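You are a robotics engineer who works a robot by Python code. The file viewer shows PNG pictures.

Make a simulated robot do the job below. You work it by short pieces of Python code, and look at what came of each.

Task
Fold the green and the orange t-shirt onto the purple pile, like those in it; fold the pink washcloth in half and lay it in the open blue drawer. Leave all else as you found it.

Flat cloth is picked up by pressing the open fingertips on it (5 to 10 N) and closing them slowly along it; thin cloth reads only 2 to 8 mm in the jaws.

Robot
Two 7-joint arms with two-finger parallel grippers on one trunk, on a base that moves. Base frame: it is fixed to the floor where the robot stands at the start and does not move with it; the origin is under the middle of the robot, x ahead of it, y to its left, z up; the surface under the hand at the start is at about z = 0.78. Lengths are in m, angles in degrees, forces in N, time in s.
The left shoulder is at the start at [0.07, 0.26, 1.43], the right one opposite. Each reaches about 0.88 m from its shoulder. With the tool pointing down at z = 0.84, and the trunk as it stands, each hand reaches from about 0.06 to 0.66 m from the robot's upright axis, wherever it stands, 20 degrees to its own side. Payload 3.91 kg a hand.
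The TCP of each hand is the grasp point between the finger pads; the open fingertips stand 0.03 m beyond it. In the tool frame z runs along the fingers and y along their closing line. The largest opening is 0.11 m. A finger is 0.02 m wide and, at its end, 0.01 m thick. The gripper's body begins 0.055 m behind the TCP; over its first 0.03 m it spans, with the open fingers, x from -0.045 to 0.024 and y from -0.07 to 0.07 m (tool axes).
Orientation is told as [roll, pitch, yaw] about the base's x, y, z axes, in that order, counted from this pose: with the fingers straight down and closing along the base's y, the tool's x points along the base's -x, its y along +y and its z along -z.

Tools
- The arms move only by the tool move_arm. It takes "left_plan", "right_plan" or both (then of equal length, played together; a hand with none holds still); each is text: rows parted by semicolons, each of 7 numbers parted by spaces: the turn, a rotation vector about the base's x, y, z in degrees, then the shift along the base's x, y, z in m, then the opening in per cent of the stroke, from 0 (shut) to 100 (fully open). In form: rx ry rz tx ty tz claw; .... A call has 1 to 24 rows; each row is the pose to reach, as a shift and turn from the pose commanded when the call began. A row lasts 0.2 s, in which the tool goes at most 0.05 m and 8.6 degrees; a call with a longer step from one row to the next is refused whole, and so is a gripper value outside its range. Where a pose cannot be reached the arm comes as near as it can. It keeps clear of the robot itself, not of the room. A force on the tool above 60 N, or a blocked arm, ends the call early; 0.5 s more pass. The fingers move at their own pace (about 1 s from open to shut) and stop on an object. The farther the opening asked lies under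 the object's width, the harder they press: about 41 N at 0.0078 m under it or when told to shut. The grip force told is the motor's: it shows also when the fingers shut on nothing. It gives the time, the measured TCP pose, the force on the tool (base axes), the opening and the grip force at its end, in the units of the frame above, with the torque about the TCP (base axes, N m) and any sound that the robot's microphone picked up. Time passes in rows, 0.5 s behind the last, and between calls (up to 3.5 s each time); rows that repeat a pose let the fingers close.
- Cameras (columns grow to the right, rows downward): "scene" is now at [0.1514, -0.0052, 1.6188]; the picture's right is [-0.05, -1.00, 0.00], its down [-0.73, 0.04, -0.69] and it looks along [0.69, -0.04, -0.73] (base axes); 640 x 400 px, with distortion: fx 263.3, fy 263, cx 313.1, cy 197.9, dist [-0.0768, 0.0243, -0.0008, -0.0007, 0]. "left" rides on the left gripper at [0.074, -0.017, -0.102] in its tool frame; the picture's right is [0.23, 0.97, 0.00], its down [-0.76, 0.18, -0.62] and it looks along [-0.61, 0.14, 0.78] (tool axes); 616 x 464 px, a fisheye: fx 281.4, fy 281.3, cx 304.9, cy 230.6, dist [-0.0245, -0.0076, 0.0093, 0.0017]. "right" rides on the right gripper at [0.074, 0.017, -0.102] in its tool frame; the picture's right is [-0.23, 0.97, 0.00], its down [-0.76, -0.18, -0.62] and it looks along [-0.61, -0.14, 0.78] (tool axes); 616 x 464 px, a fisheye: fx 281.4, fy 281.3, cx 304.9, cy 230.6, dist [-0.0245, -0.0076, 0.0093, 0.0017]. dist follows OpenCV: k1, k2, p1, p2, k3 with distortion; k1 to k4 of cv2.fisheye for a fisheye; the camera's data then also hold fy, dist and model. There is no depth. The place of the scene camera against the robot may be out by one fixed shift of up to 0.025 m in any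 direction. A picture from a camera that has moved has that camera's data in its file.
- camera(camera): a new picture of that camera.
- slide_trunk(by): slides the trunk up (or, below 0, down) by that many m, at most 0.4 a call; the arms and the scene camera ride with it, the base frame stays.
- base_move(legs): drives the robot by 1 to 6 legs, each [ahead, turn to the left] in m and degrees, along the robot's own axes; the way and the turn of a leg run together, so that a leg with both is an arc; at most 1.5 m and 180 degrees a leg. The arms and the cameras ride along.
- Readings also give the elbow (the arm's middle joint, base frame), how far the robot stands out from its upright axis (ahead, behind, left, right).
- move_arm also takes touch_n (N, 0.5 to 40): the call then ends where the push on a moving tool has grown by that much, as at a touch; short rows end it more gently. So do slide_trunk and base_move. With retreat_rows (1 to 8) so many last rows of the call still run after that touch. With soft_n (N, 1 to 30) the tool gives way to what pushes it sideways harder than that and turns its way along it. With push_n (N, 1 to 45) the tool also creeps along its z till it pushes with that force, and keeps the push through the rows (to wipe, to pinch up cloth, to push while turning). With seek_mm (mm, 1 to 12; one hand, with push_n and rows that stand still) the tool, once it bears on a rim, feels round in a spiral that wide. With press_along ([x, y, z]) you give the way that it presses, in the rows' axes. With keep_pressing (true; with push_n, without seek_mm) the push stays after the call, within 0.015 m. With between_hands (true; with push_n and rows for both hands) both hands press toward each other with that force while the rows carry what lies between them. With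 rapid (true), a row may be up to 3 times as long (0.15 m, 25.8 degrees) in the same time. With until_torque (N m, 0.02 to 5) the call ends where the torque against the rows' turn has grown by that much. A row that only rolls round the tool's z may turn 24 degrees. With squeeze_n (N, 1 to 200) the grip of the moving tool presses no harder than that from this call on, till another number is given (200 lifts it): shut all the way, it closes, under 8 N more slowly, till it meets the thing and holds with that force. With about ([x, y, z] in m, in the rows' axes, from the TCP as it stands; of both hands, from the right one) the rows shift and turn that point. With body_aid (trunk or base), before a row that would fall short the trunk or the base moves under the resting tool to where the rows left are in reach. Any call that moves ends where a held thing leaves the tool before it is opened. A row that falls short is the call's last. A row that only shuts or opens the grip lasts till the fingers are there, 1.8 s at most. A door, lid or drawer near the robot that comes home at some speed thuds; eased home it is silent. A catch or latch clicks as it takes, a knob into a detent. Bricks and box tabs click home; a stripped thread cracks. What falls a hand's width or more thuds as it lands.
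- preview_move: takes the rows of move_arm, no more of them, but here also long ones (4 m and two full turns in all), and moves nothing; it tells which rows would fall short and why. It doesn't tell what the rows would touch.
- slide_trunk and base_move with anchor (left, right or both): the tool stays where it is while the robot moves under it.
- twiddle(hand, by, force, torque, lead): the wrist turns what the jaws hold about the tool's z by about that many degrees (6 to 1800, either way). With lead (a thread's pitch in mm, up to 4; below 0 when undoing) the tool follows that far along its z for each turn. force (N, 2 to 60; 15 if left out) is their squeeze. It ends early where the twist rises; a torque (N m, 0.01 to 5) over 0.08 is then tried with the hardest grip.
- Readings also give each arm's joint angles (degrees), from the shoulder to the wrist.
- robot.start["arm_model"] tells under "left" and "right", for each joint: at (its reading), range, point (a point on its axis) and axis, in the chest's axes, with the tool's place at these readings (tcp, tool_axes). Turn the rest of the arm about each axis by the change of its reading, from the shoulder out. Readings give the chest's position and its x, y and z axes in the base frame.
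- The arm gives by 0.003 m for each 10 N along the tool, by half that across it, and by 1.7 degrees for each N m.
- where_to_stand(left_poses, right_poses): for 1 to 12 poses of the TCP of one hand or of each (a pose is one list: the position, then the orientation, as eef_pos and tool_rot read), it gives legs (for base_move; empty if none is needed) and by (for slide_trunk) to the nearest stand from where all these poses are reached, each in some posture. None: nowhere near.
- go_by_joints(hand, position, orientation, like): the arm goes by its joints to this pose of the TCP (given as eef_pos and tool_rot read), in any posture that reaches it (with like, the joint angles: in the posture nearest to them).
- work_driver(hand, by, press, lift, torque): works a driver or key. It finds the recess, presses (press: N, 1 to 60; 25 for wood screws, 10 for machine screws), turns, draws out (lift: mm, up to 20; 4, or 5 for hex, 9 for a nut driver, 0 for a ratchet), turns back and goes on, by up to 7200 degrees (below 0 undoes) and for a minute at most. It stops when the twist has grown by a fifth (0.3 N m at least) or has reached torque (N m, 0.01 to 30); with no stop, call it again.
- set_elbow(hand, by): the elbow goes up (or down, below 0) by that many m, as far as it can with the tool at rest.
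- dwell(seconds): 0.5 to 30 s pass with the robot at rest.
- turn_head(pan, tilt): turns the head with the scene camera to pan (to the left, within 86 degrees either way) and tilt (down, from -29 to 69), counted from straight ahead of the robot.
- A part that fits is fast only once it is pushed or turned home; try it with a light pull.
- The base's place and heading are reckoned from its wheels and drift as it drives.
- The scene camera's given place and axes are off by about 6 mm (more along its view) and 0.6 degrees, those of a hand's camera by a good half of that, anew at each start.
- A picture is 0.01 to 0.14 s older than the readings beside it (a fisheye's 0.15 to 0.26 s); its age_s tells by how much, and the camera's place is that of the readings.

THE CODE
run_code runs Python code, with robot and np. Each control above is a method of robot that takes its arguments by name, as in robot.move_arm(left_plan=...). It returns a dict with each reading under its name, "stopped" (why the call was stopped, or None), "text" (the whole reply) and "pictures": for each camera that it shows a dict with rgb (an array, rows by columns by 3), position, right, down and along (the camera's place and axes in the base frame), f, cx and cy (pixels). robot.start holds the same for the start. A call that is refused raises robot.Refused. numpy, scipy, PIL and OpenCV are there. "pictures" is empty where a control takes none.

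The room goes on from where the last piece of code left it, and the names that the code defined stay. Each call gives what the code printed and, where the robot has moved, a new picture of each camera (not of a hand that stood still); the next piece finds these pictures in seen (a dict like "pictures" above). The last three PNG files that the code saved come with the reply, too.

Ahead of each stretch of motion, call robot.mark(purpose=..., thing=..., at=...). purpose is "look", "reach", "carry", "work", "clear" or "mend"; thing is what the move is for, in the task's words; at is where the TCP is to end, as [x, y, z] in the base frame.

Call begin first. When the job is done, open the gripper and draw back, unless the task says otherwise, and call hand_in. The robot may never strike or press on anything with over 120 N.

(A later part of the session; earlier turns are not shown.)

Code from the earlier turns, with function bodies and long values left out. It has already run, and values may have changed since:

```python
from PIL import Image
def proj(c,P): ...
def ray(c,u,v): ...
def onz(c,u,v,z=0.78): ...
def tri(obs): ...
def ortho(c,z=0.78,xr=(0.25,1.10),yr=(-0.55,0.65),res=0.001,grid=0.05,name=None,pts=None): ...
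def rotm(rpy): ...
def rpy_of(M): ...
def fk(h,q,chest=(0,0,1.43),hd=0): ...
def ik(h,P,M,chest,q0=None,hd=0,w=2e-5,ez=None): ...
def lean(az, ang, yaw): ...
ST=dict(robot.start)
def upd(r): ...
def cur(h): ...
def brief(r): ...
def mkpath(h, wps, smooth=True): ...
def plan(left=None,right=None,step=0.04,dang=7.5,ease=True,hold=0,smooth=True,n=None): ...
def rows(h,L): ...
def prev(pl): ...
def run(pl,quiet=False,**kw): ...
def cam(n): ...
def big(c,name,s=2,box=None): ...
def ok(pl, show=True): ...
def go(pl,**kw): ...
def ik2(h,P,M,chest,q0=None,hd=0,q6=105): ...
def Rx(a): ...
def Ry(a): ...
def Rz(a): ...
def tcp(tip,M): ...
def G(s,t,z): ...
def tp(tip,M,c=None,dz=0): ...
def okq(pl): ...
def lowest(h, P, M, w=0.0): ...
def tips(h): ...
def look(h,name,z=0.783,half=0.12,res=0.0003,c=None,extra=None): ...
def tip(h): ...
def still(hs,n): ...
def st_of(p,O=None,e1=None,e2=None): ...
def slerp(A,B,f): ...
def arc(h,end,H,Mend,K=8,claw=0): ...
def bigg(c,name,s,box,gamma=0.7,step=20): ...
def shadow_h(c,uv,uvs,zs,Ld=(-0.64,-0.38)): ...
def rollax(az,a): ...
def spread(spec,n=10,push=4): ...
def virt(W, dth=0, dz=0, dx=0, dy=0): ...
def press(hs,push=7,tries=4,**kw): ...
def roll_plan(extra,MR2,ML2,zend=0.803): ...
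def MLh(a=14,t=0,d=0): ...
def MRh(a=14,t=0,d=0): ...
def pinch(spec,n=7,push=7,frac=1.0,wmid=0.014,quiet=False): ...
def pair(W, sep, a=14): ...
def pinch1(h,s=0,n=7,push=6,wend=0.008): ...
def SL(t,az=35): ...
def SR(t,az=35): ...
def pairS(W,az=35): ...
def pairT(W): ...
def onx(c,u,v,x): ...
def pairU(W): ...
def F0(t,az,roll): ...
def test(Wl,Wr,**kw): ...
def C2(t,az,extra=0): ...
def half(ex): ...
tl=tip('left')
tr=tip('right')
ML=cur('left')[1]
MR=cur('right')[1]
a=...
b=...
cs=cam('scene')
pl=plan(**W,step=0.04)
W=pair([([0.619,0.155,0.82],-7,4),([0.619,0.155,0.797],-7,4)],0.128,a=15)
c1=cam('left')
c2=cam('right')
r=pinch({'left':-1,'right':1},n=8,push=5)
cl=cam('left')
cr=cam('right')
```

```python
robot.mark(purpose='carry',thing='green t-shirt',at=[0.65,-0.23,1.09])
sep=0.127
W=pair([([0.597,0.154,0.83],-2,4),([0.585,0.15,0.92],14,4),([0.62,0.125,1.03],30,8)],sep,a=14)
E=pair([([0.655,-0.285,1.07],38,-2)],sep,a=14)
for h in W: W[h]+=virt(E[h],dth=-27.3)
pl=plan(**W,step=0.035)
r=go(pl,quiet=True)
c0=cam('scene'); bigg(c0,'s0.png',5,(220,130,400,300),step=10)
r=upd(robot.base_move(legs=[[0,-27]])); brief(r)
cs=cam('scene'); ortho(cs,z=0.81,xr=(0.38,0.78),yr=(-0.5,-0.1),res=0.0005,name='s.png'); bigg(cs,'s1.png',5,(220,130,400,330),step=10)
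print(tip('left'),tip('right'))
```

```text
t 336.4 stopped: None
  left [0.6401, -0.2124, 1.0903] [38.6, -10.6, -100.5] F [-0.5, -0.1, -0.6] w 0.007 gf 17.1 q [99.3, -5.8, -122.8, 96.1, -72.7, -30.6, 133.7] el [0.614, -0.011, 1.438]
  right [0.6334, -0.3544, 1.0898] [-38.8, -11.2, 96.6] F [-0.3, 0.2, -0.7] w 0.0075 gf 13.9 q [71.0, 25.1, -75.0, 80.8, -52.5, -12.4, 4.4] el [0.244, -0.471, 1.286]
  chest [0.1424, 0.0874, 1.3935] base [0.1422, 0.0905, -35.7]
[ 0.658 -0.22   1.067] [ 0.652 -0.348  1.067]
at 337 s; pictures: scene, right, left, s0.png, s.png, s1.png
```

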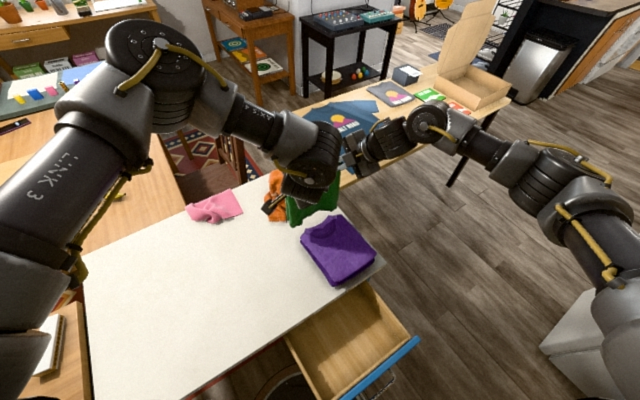

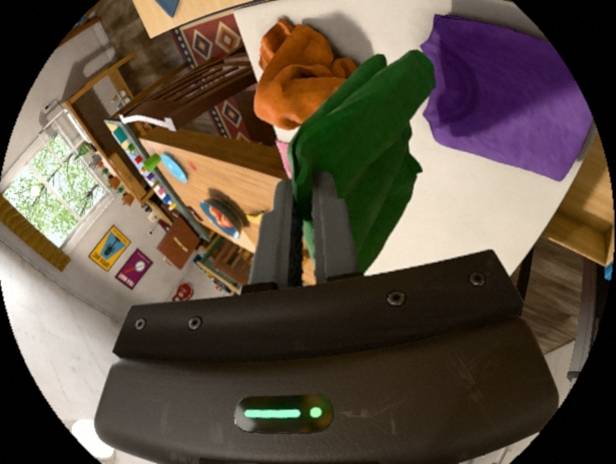

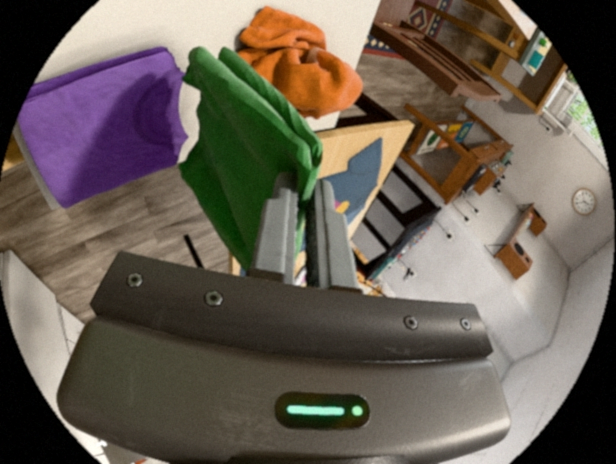

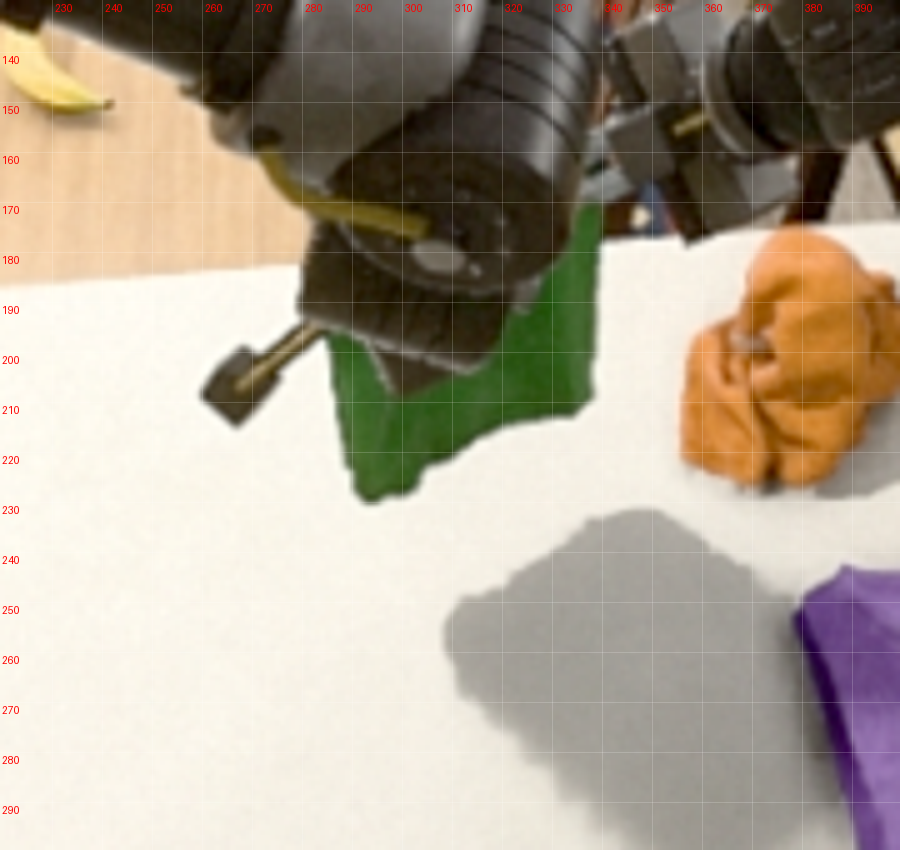

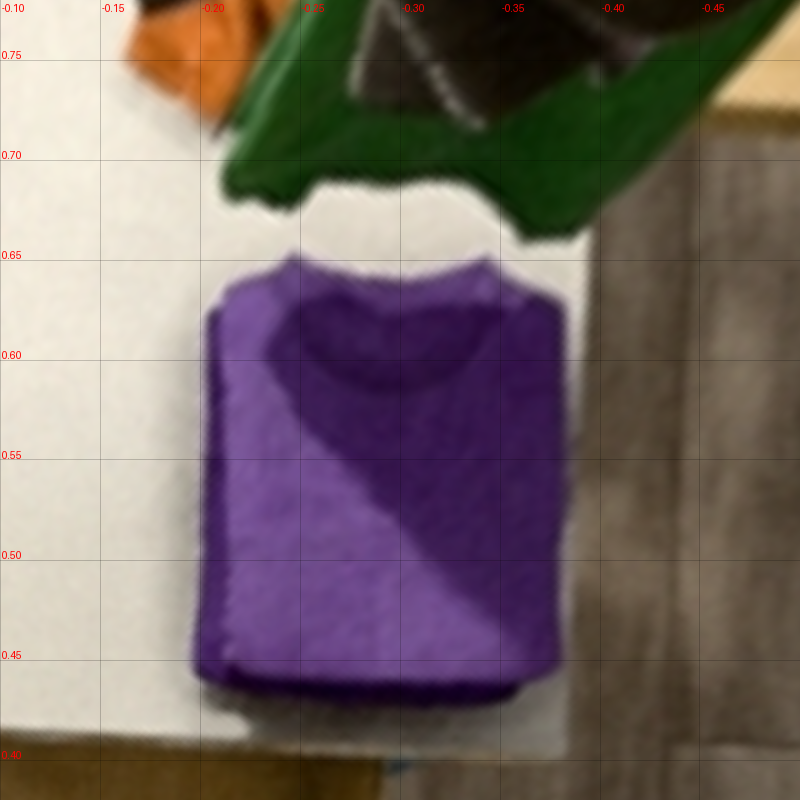

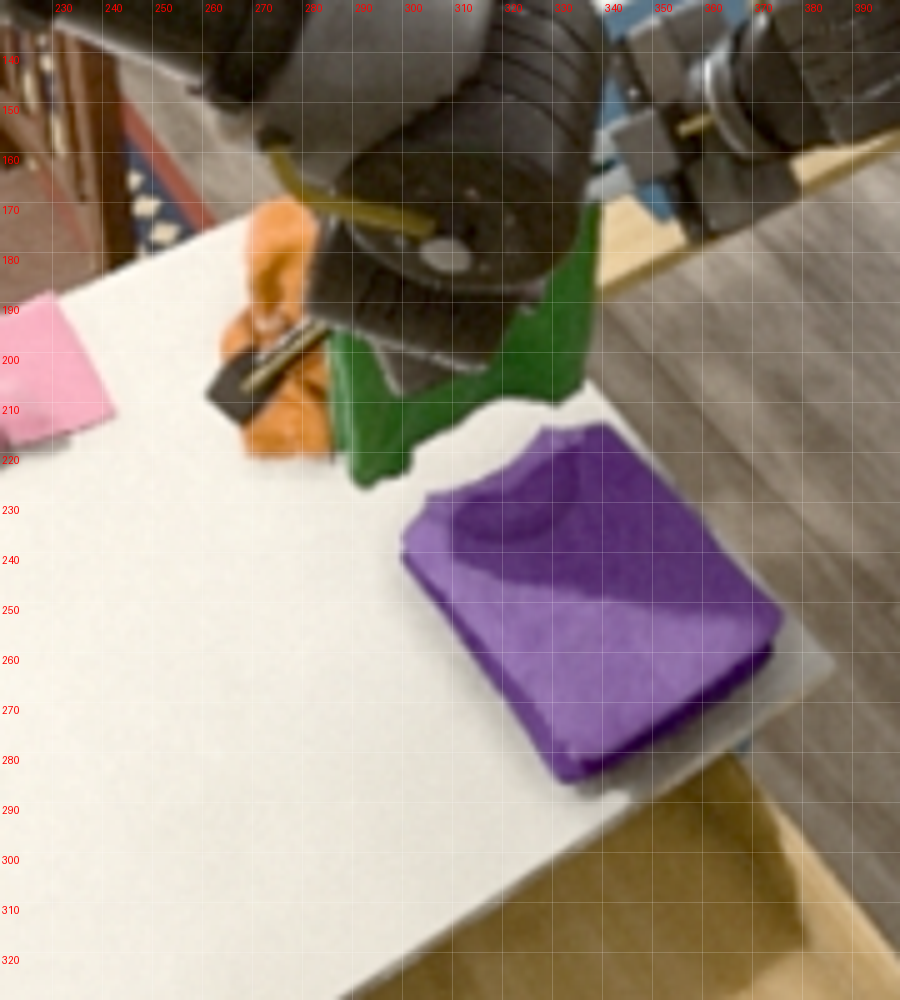

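```python
cl=cam('left'); cr=cam('right')
ortho(cl,z=0.81,xr=(0.40,0.72),yr=(-0.44,-0.14),res=0.0005,grid=0.02,name='l0.png'); ortho(cr,z=0.81,xr=(0.40,0.72),yr=(-0.44,-0.14),res=0.0005,grid=0.02,name='r0.png')
Image.fromarray(np.hstack([np.array(Image.open(n).convert('RGB')) for n in('l0.png','r0.png')])).save('a.png')
bigg(cl,'l.png',3,(120,20,400,280)); bigg(cr,'r.png',3,(240,20,520,280))
```

```text
at 339 s; pictures: a.png, l.png, r.png
```

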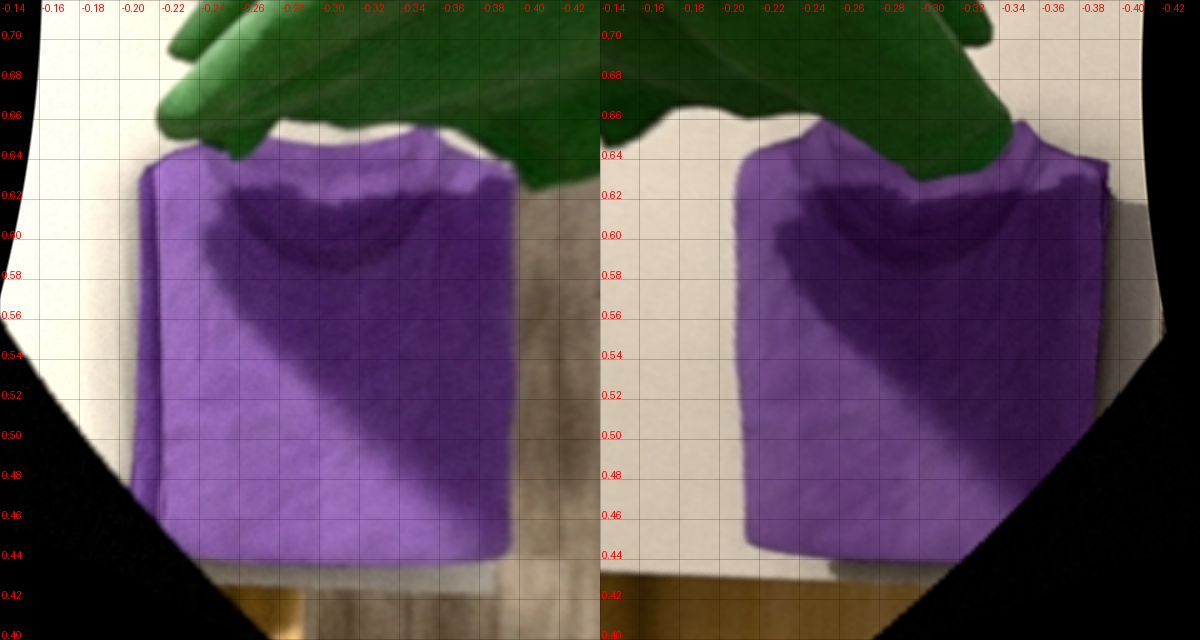

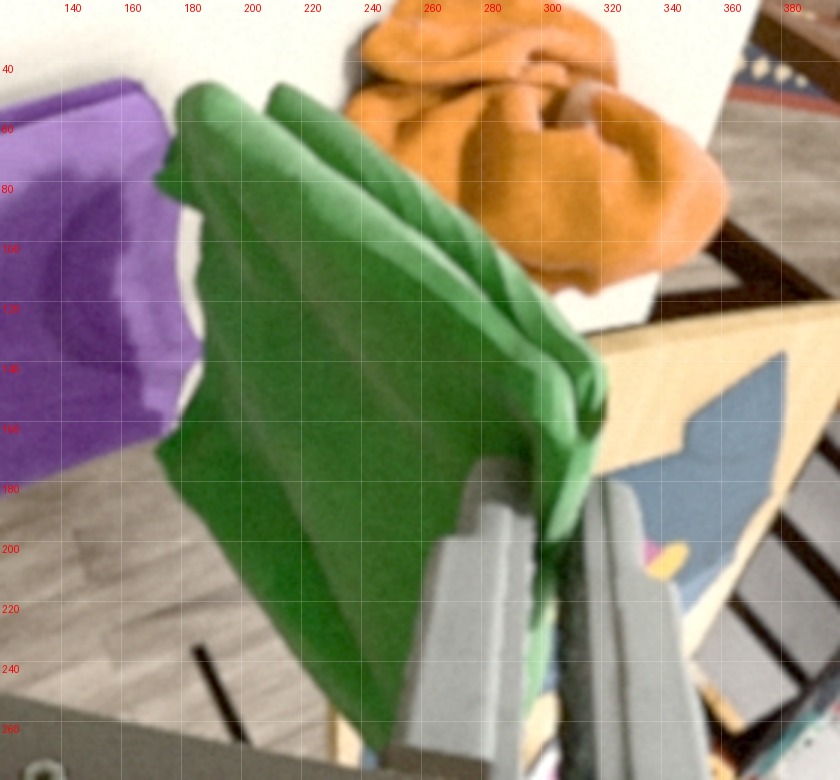

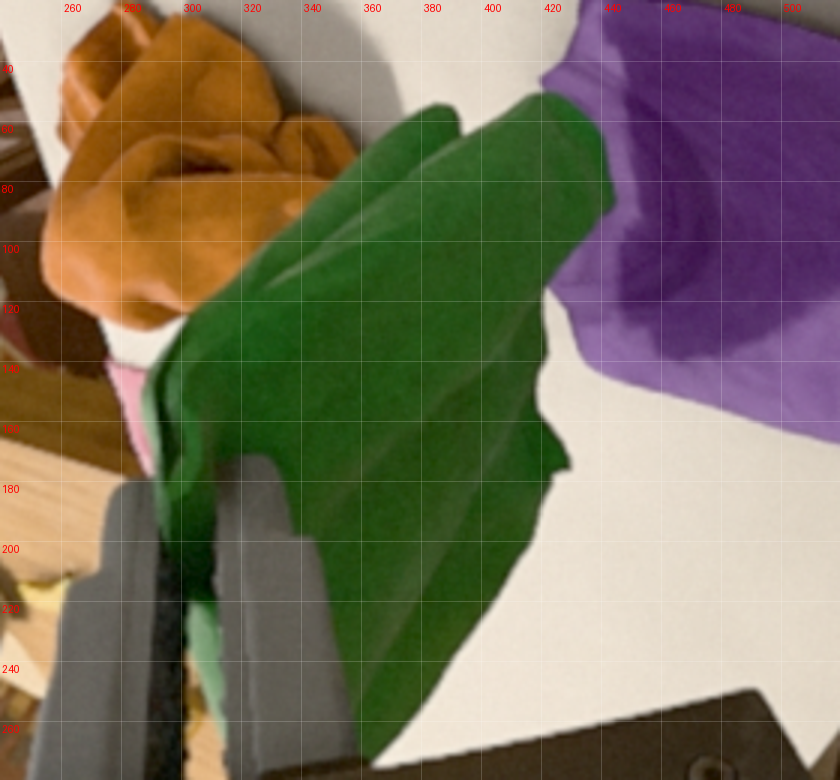

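```python
print(tri([(cl,171,80),(cr,429,175)])); print(tri([(cl,172,170),(cr,444,86)])); print(tri([(cl,187,135),(cr,420,46)]))
yp=-0.299
W=pair([([0.664,-0.294,1.035],38,-1),([0.674,yp,1.006],38,0),([0.664,yp,0.982],38,0),([0.608,yp,0.962],38,0),([0.545,yp,0.925],38,0),([0.493,yp,0.874],39,0),([0.468,yp,0.84],40,0),([0.462,yp,0.832],40,0)],sep,a=14)
pl=plan(**W,step=0.022); ok(pl)
for h in pl: print(lowest(h,pl[h][-1][0],pl[h][-1][1]))
```

```text
(array([ 0.626, -0.223,  0.895]), [array([ 1. , -0.1]), array([0.7, 0.1])])
(array([ 0.615, -0.337,  0.89 ]), [array([ 0.1, -0. ]), array([ 0.1, -0. ])])
(array([ 0.658, -0.351,  0.809]), [array([ 0.8, -0.1]), array([1. , 0.1])])
preview(17 rows): left hand would fall short: row 14, 15, 16, 17 (row 14: the arm would meet the robot's body; short by 0.011 m and 0.0 degrees; another posture of the arm reaches the last pose; with body_aid the robot looks for a place from which the rows are in reach)
(np.float64(0.846), np.float64(0.88))
(np.float64(0.846), np.float64(0.88))
at 339 s; pictures: scene
```

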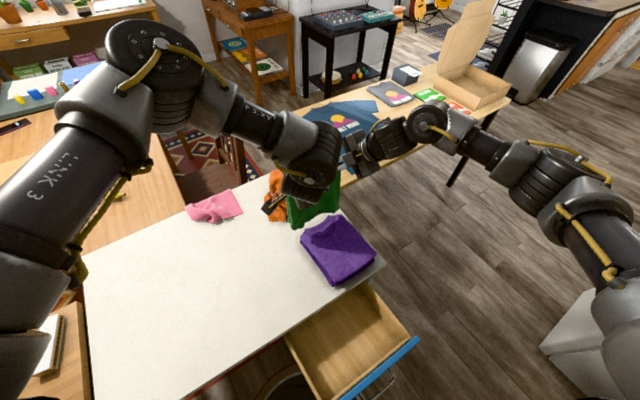

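```python
def laypath(dz=0,a=14,t=38,te=40,yp=-0.299,x0=0.0,sep=0.127):
    return pair([([0.675+x0,yp+0.004,1.03+dz],t,-1),([0.686+x0,yp,1.004+dz],t,0),([0.674+x0,yp,0.982+dz],t,0),([0.612+x0,yp,0.962+dz],t,0),([0.548+x0,yp,0.926+dz],(t+te)/2,0),([0.495+x0,yp,0.875+dz],te,0),([0.468+x0,yp,0.84+dz],te,0),([0.462+x0,yp,0.833+dz],te,0)],sep,a=a)
for kw,v in (({},dict(dz=-0.035)),({},dict(dth=-5)),(dict(te=30),{}),(dict(a=22),{}),(dict(a=22,te=32),{})):
    W=laypath(**kw); print(kw,v); test(W['left'],W['right'],**v)
```

```text
{} {'dz': -0.035}
preview(10 rows): left hand would fall short: row 9 (row 9: the arm would meet the robot's body; short by 0.043 m and 0.0 degrees; another posture of the arm reaches the last pose; with body_aid the robot looks for a place from which the rows are in reach)
{} {'dth': -5}
preview(10 rows): left hand would fall short: row 9, 10 (row 9: the arm would meet the robot's body; short by 0.032 m and 0.0 degrees; another posture of the arm reaches the last pose; with body_aid the robot looks for a place from which the rows are in reach)
{'te': 30} {}
preview(10 rows): every row is in reach
{'a': 22} {}
preview(10 rows): every row is in reach
{'a': 22, 'te': 32} {}
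preview(10 rows): every row is in reach
at 339 s; pictures: scene
```

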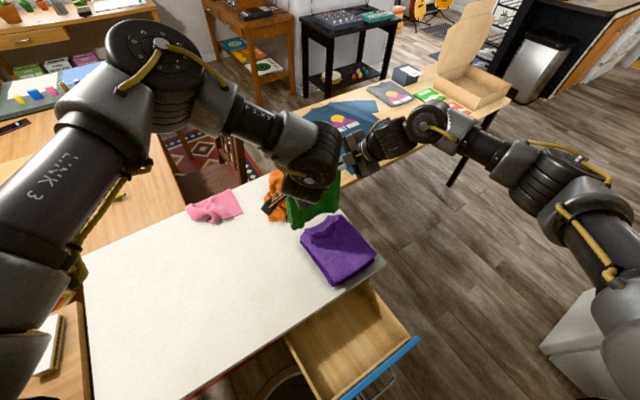

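```python
robot.mark(purpose='carry',thing='green t-shirt',at=[0.445,-0.225,0.857])
for kw in (dict(a=19,te=37),dict(a=21,te=35),dict(a=22,te=32)):
    pl=plan(**laypath(**kw),step=0.022)
    if ok(pl): break
else: raise RuntimeError
KW=kw
r=run(pl)
cs=cam('scene'); ortho(cs,z=0.83,xr=(0.38,0.78),yr=(-0.5,-0.1),res=0.0005,name='s.png'); cl=cam('left'); cr=cam('right')
Image.fromarray(np.hstack([cl['rgb'][0:300,200:600],cr['rgb'][0:300,20:420]])).resize((1600,600),Image.BICUBIC).save('b.png')
```

```text
preview(18 rows): every row is in reach
t 343.2 stopped: None
  left [0.4443, -0.2264, 0.857] [38.8, -15.0, -101.8] F [1.2, -0.3, 2.7] w 0.0073 gf 18.0 q [54.6, -19.5, -118.2, 66.2, -69.1, -65.3, 122.0] el [0.484, -0.026, 1.18]
  right [0.4439, -0.3731, 0.8571] [-38.9, -15.0, 101.6] F [0.7, 0.5, 1.7] w 0.0078 gf 15.0 q [42.5, 41.1, -79.7, 81.9, -27.7, -2.5, -22.1] el [0.086, -0.472, 1.172]
  > left joints allow a turn about the tool's z of: [0.0, -190.0]
  > right joints allow a turn about the tool's z of: [240.0, -180.0]
  chest [0.1409, 0.0868, 1.393] base [0.1422, 0.0905, -35.7]
at 344 s; pictures: scene, right, left, s.png, b.png
```

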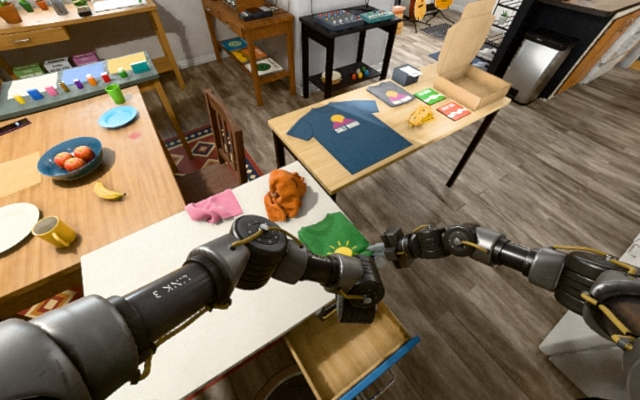

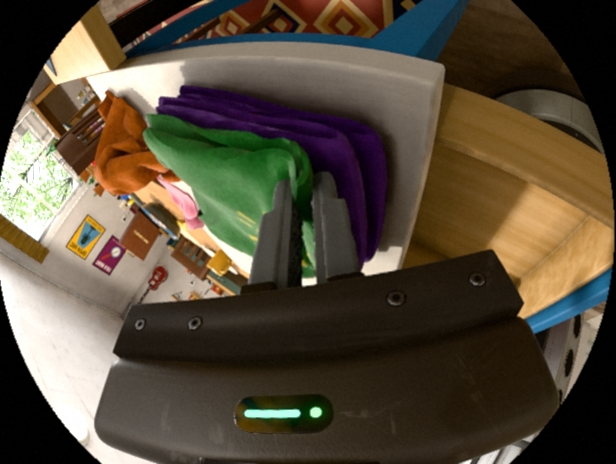

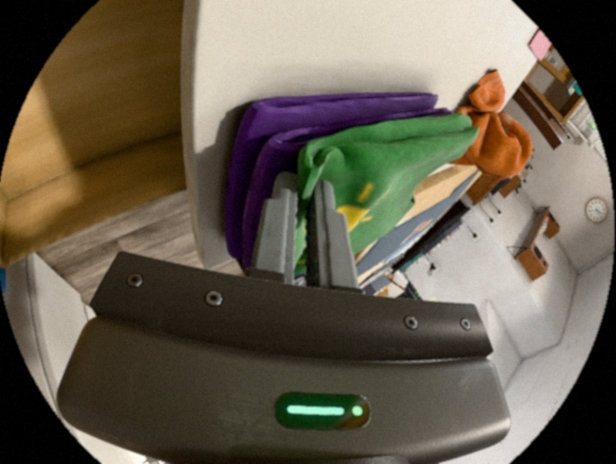

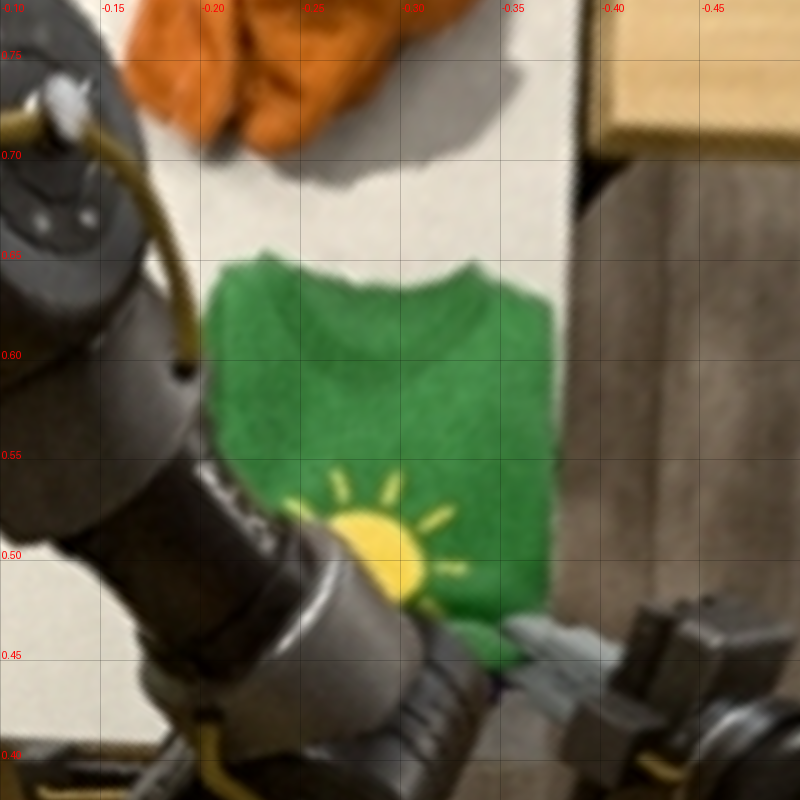

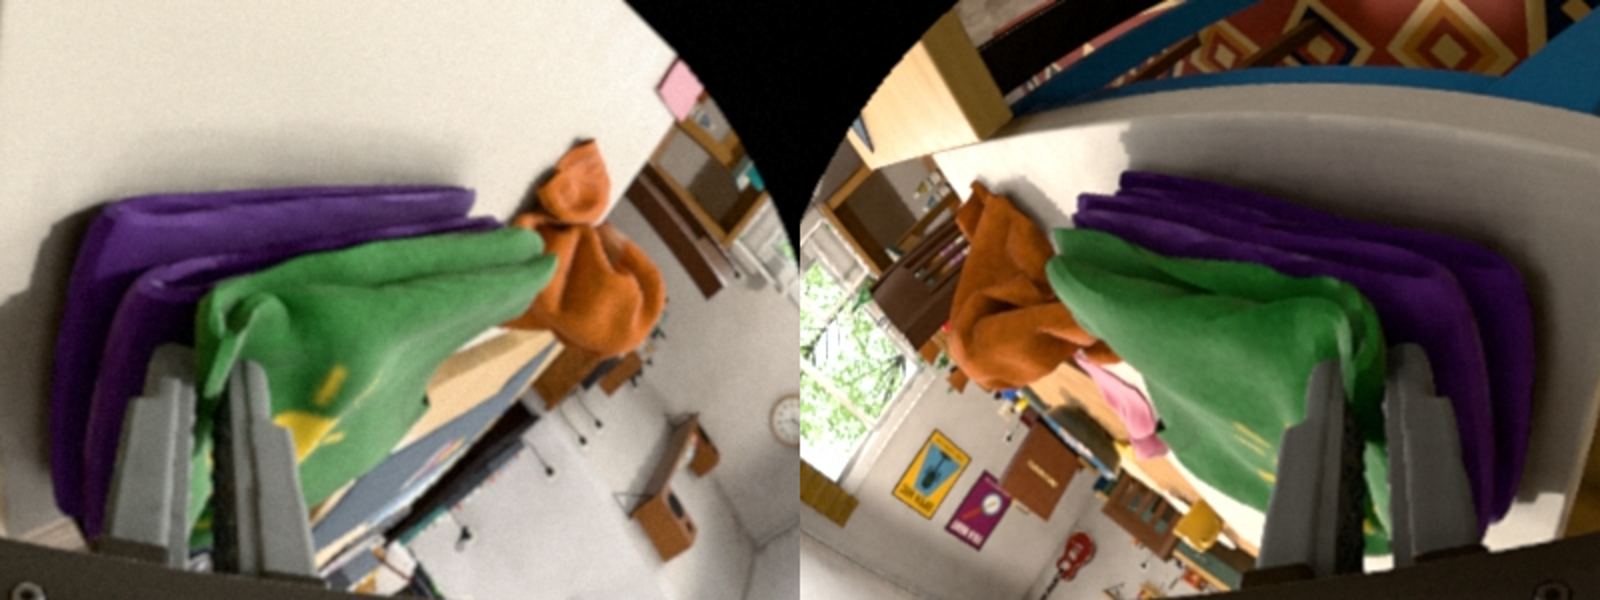

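```python
robot.mark(purpose='clear',thing='green t-shirt',at=[0.41,-0.19,0.94])
def release_fold(w=0.026,back=0.045,up=0.05,out=0.03):
    P={}
    for h,s in (('left',1),('right',-1)):
        p,M=cur(h); w0=ST[h+'_grip_width']; d=s*M[:,1]; k=w/0.0011
        o=d*(w-w0)/2
        P[h]=[(p+[0,0,0.002]+o*0.5,M,(k+w0/0.0011)/2),(p+[0,0,0.003]+o,M,k),(p+[0,0,0.003]+o,M,k),(p+[0,0,0.003]+o-M[:,2]*back*0.3,M,k),(p+[0,0,0.003]+o-M[:,2]*back*0.65,M,k),(p+[0,0,0.008]+o-M[:,2]*back,M,k),(p+[0,s*out*0.5,up*0.6]+o-M[:,2]*back,M,k),(p+[0,s*out,up]+o-M[:,2]*back,M,k)]
    return P
P=release_fold()
r=go(P)
cs=cam('scene'); ortho(cs,z=0.83,xr=(0.38,0.78),yr=(-0.5,-0.1),res=0.0005,name='s.png'); cl=cam('left'); cr=cam('right')
Image.fromarray(np.hstack([cl['rgb'][0:300,200:600],cr['rgb'][0:300,20:420]])).resize((1600,600),Image.BICUBIC).save('b.png')
```

```text
t 346.6 stopped: None
  left [0.4252, -0.1814, 0.9457] [38.8, -15.0, -101.9] F [-0.1, 0.1, -0.1] w 0.0257 gf 0.1 q [22.4, -6.1, -62.7, 95.0, -77.1, -111.7, 76.1] el [0.436, 0.112, 1.054]
  right [0.4247, -0.4176, 0.945] [-38.9, -15.2, 101.6] F [-0.6, -0.4, -0.7] w 0.026 gf 0.1 q [49.2, 50.8, -76.7, 92.9, -36.2, -1.1, -15.5] el [0.052, -0.507, 1.228]
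  > left joints allow a turn about the tool's z of: [10.0, -170.0]
  > right joints allow a turn about the tool's z of: [200.0, -170.0]
  chest [0.1409, 0.0864, 1.3936] base [0.1422, 0.0905, -35.7]
at 347 s; pictures: scene, right, left, s.png, b.png
```

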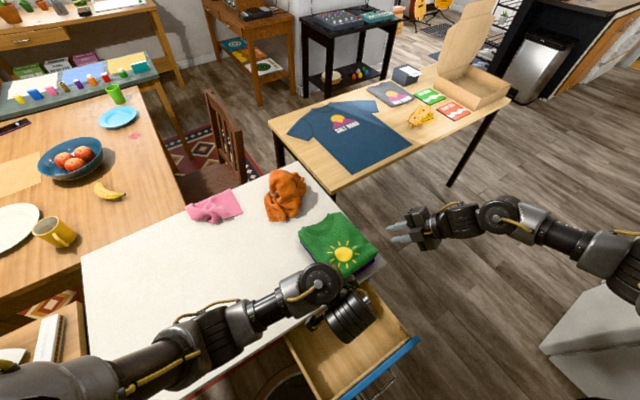

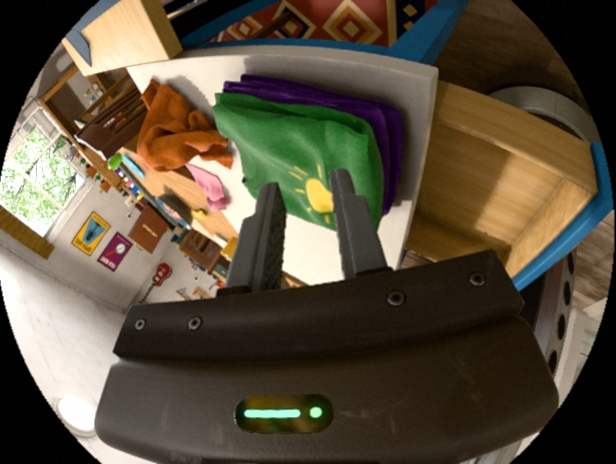

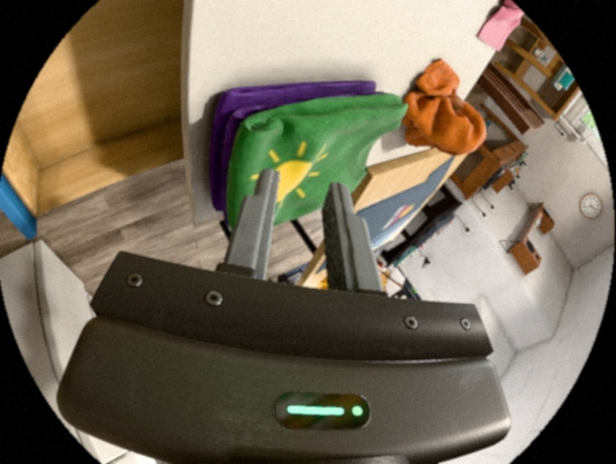

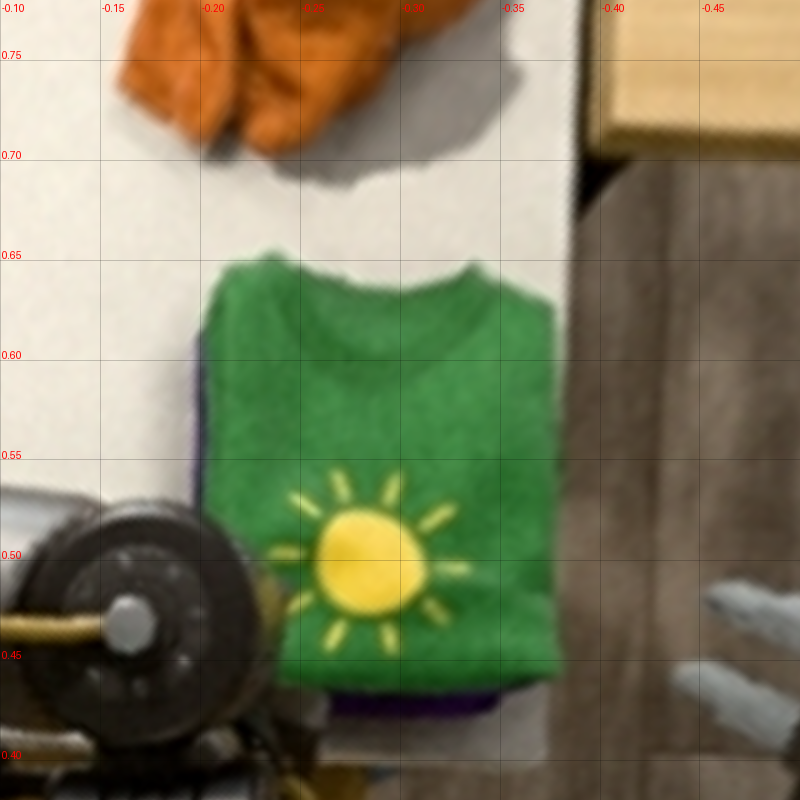

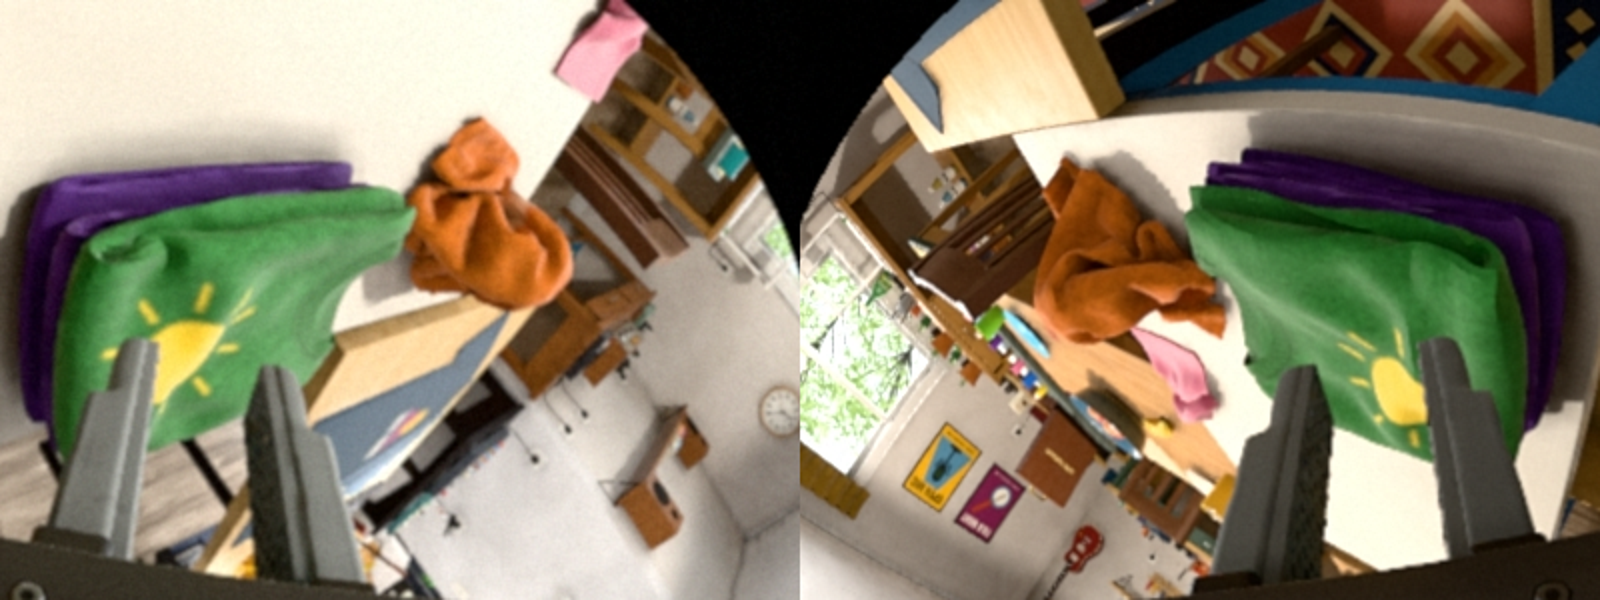

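```python
bigg(cs,'s.png',12,(250,160,320,230),step=10,gamma=0.9)
Mo=lean(-35,35,-35)
W=[tp([0.55,-0.13,0.96],slerp(cur('left')[1],Mo,0.5),30),tp([0.76,-0.18,0.94],Mo,38)]
ok(plan(left=W,step=0.04))
Wr=[tp([0.50,-0.43,0.96],slerp(cur('right')[1],lean(0,35,0),0.5),30),tp([0.66,-0.40,0.98],lean(10,40,10),38)]
ok(plan(right=Wr,step=0.04))
```

```text
preview(11 rows): every row is in reach
preview(13 rows): every row is in reach
at 347 s; pictures: scene, s.png
```

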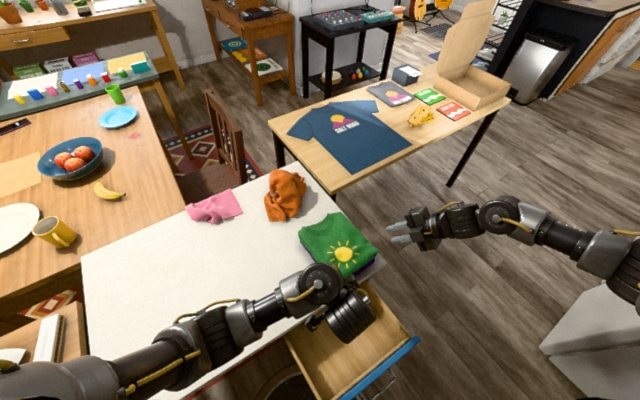

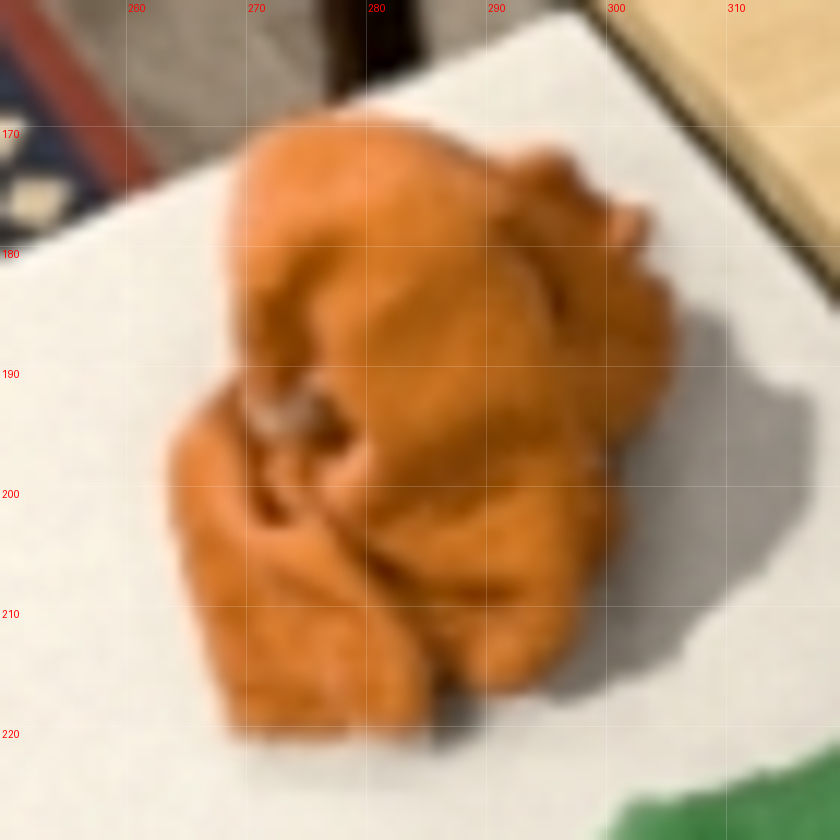

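```python
robot.mark(purpose='reach',thing='orange t-shirt',at=[0.76,-0.17,0.93])
Mo=lean(-35,30,-35)
W=[tp([0.55,-0.13,0.95],slerp(cur('left')[1],Mo,0.5),30),tp([0.79,-0.195,0.92],Mo,38)]
r=go(plan(left=W,step=0.04))
cl=cam('left'); bigg(cl,'l.png',4,(170,20,450,260),gamma=0.9); ortho(cl,z=0.795,xr=(0.70,0.96),yr=(-0.38,-0.12),res=0.0003,grid=0.02,name='l0.png')
```

```text
t 349.8 stopped: None
  left [0.7774, -0.1867, 0.9459] [-0.4, -29.9, -34.6] F [-0.4, 0.4, 0.4] w 0.0419 gf 0.0 q [39.4, 10.0, -34.6, 68.4, -35.9, -66.7, 68.0] el [0.587, 0.146, 1.119]
  right [0.4249, -0.4177, 0.9447] [-38.9, -15.2, 101.6] F [-0.6, -0.4, -0.5] w 0.026 gf 0.2 q [49.2, 50.8, -76.7, 92.9, -36.1, -1.1, -15.5] el [0.052, -0.507, 1.228]
  > left joints allow a turn about the tool's z of: [340.0, -160.0]
  chest [0.1412, 0.0861, 1.3937] base [0.1422, 0.0905, -35.7]
at 350 s; pictures: scene, left, l.png, l0.png
```

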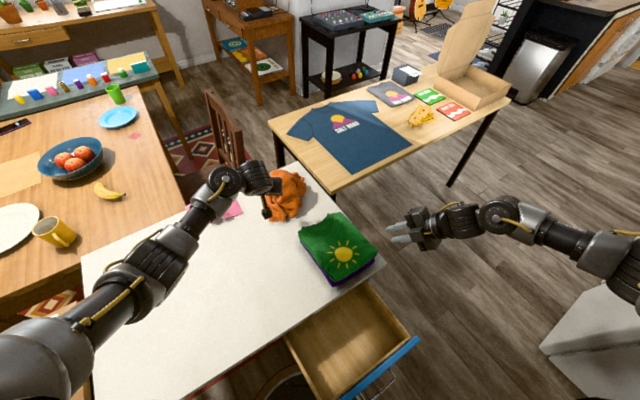

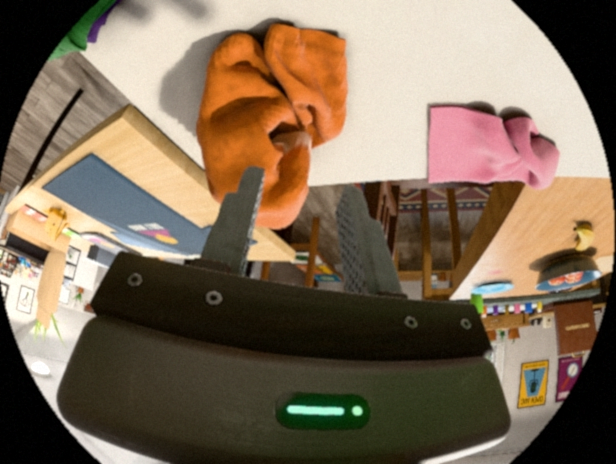

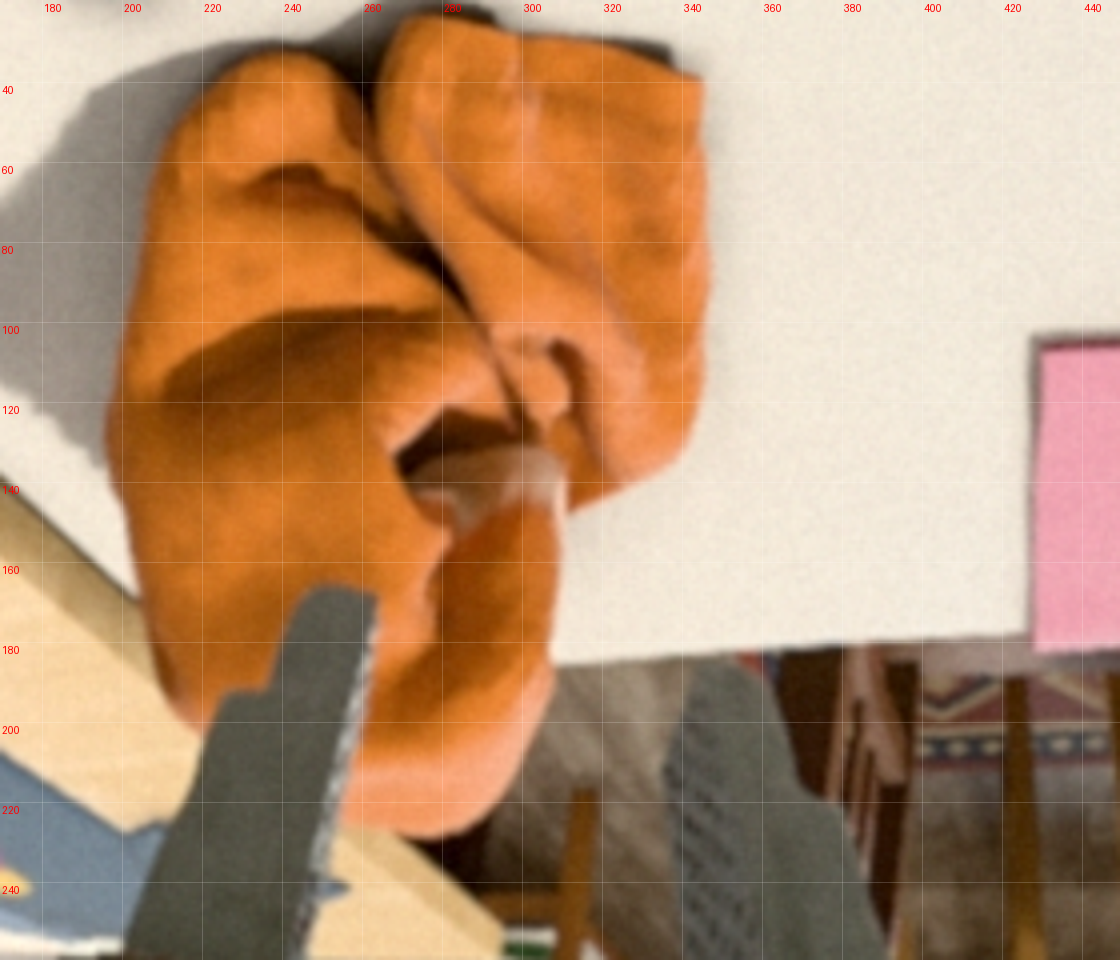

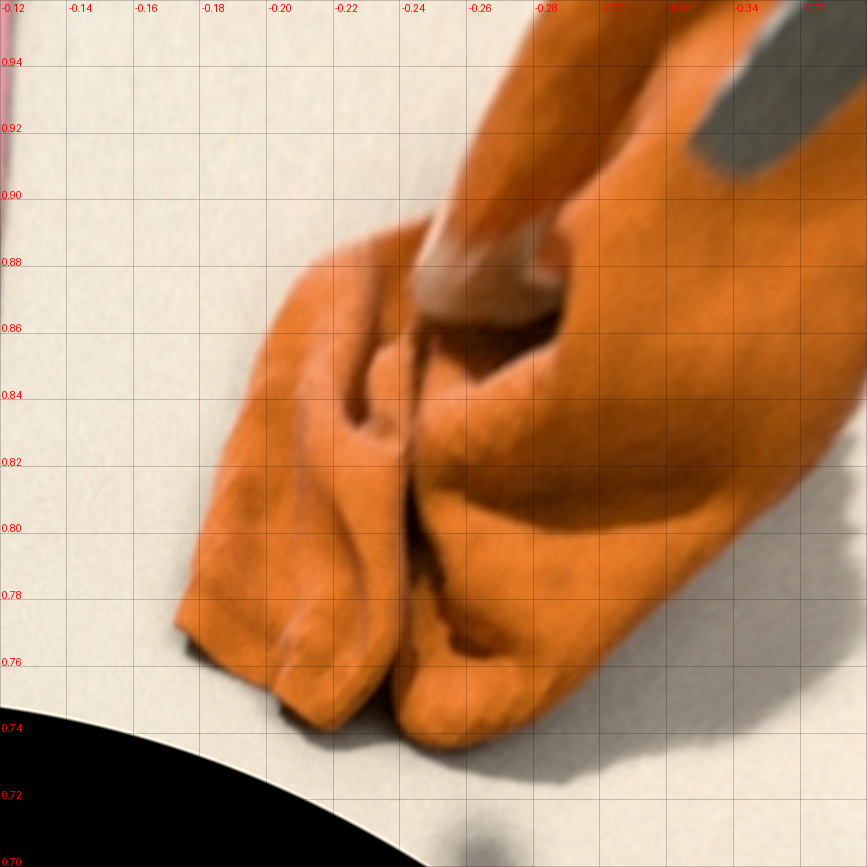

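```python
import cv2
ims=[cam('left')['rgb'].astype(float) for i in range(6)]
A=np.mean(ims,axis=0)
def enh(A,box,s,name,ch=0,k=4,sig=3):
    a=A[box[1]:box[3],box[0]:box[2]]
    g=a[...,ch].astype(np.float32); g=cv2.resize(g,None,fx=s,fy=s,interpolation=cv2.INTER_CUBIC)
    d=g/(cv2.GaussianBlur(g,(0,0),sig*s)+1)
    Image.fromarray(np.clip(128+k*128*(d-1),0,255).astype(np.uint8)).save(name)
enh(A,(240,10,370,160),7,'e.png',ch=0,k=7,sig=3)
```

```text
at 350 s; pictures: e.png
```

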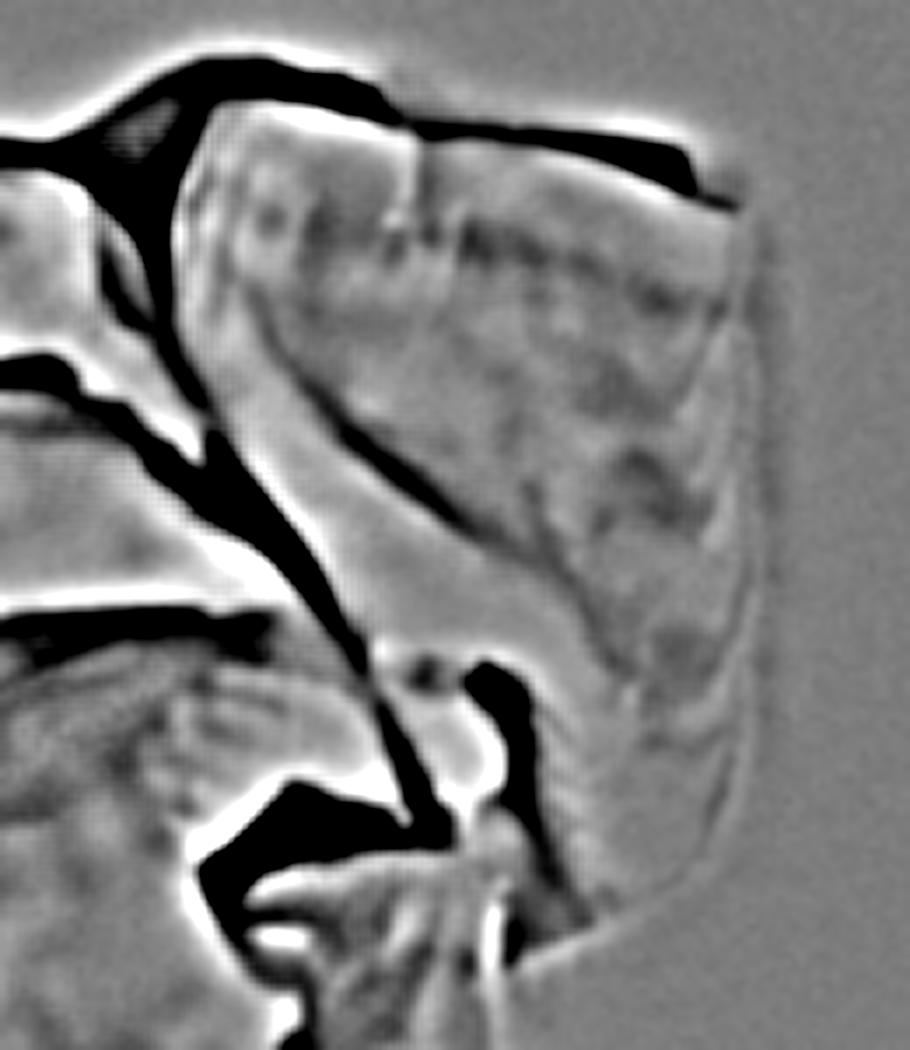

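```python
robot.mark(purpose='reach',thing='orange t-shirt',at=[0.772,-0.172,0.815])
Mo=lean(-22,33,-22)
W=[tp([0.787,-0.178,0.83],Mo,40),tp([0.788,-0.176,0.783],Mo,40)]
for dz in (0.05,0.065,0.08):
    if test(W,None,dz=dz): break
r=upd(robot.slide_trunk(by=-dz))
r=go(plan(left=[tp([0.787,-0.178,0.83],Mo,40),tp([0.789,-0.177,0.794],Mo,40)],step=0.025),quiet=True)
r=press(['left'],push=5); brief(r)
cl=look('left','l.png',z=0.787,half=0.08,res=0.0002)
```

```text
preview(4 rows): every row is in reach
press 2 [(array([ 0.79 , -0.177,  0.787]), [-0.4, 1.2, 4.9])]
t 354.7 stopped: None
  left [0.7745, -0.1706, 0.8126] [-0.1, -33.1, -21.9] F [-0.4, 1.2, 4.9] w 0.0447 gf 0.0 q [38.5, 10.2, -52.3, 58.0, -12.9, -58.8, 73.9] el [0.577, 0.147, 1.061]
  right [0.4248, -0.4173, 0.8953] [-38.9, -15.1, 101.6] F [-0.7, -0.4, -0.4] w 0.026 gf 0.1 q [49.8, 50.8, -77.7, 92.9, -35.5, -0.9, -15.2] el [0.053, -0.5079, 1.18]
  > left joints allow a turn about the tool's z of: [340.0, -130.0]
  chest [0.1405, 0.0867, 1.3441] base [0.1422, 0.0905, -35.7]
at 355 s; pictures: scene, right, left, l.png
```

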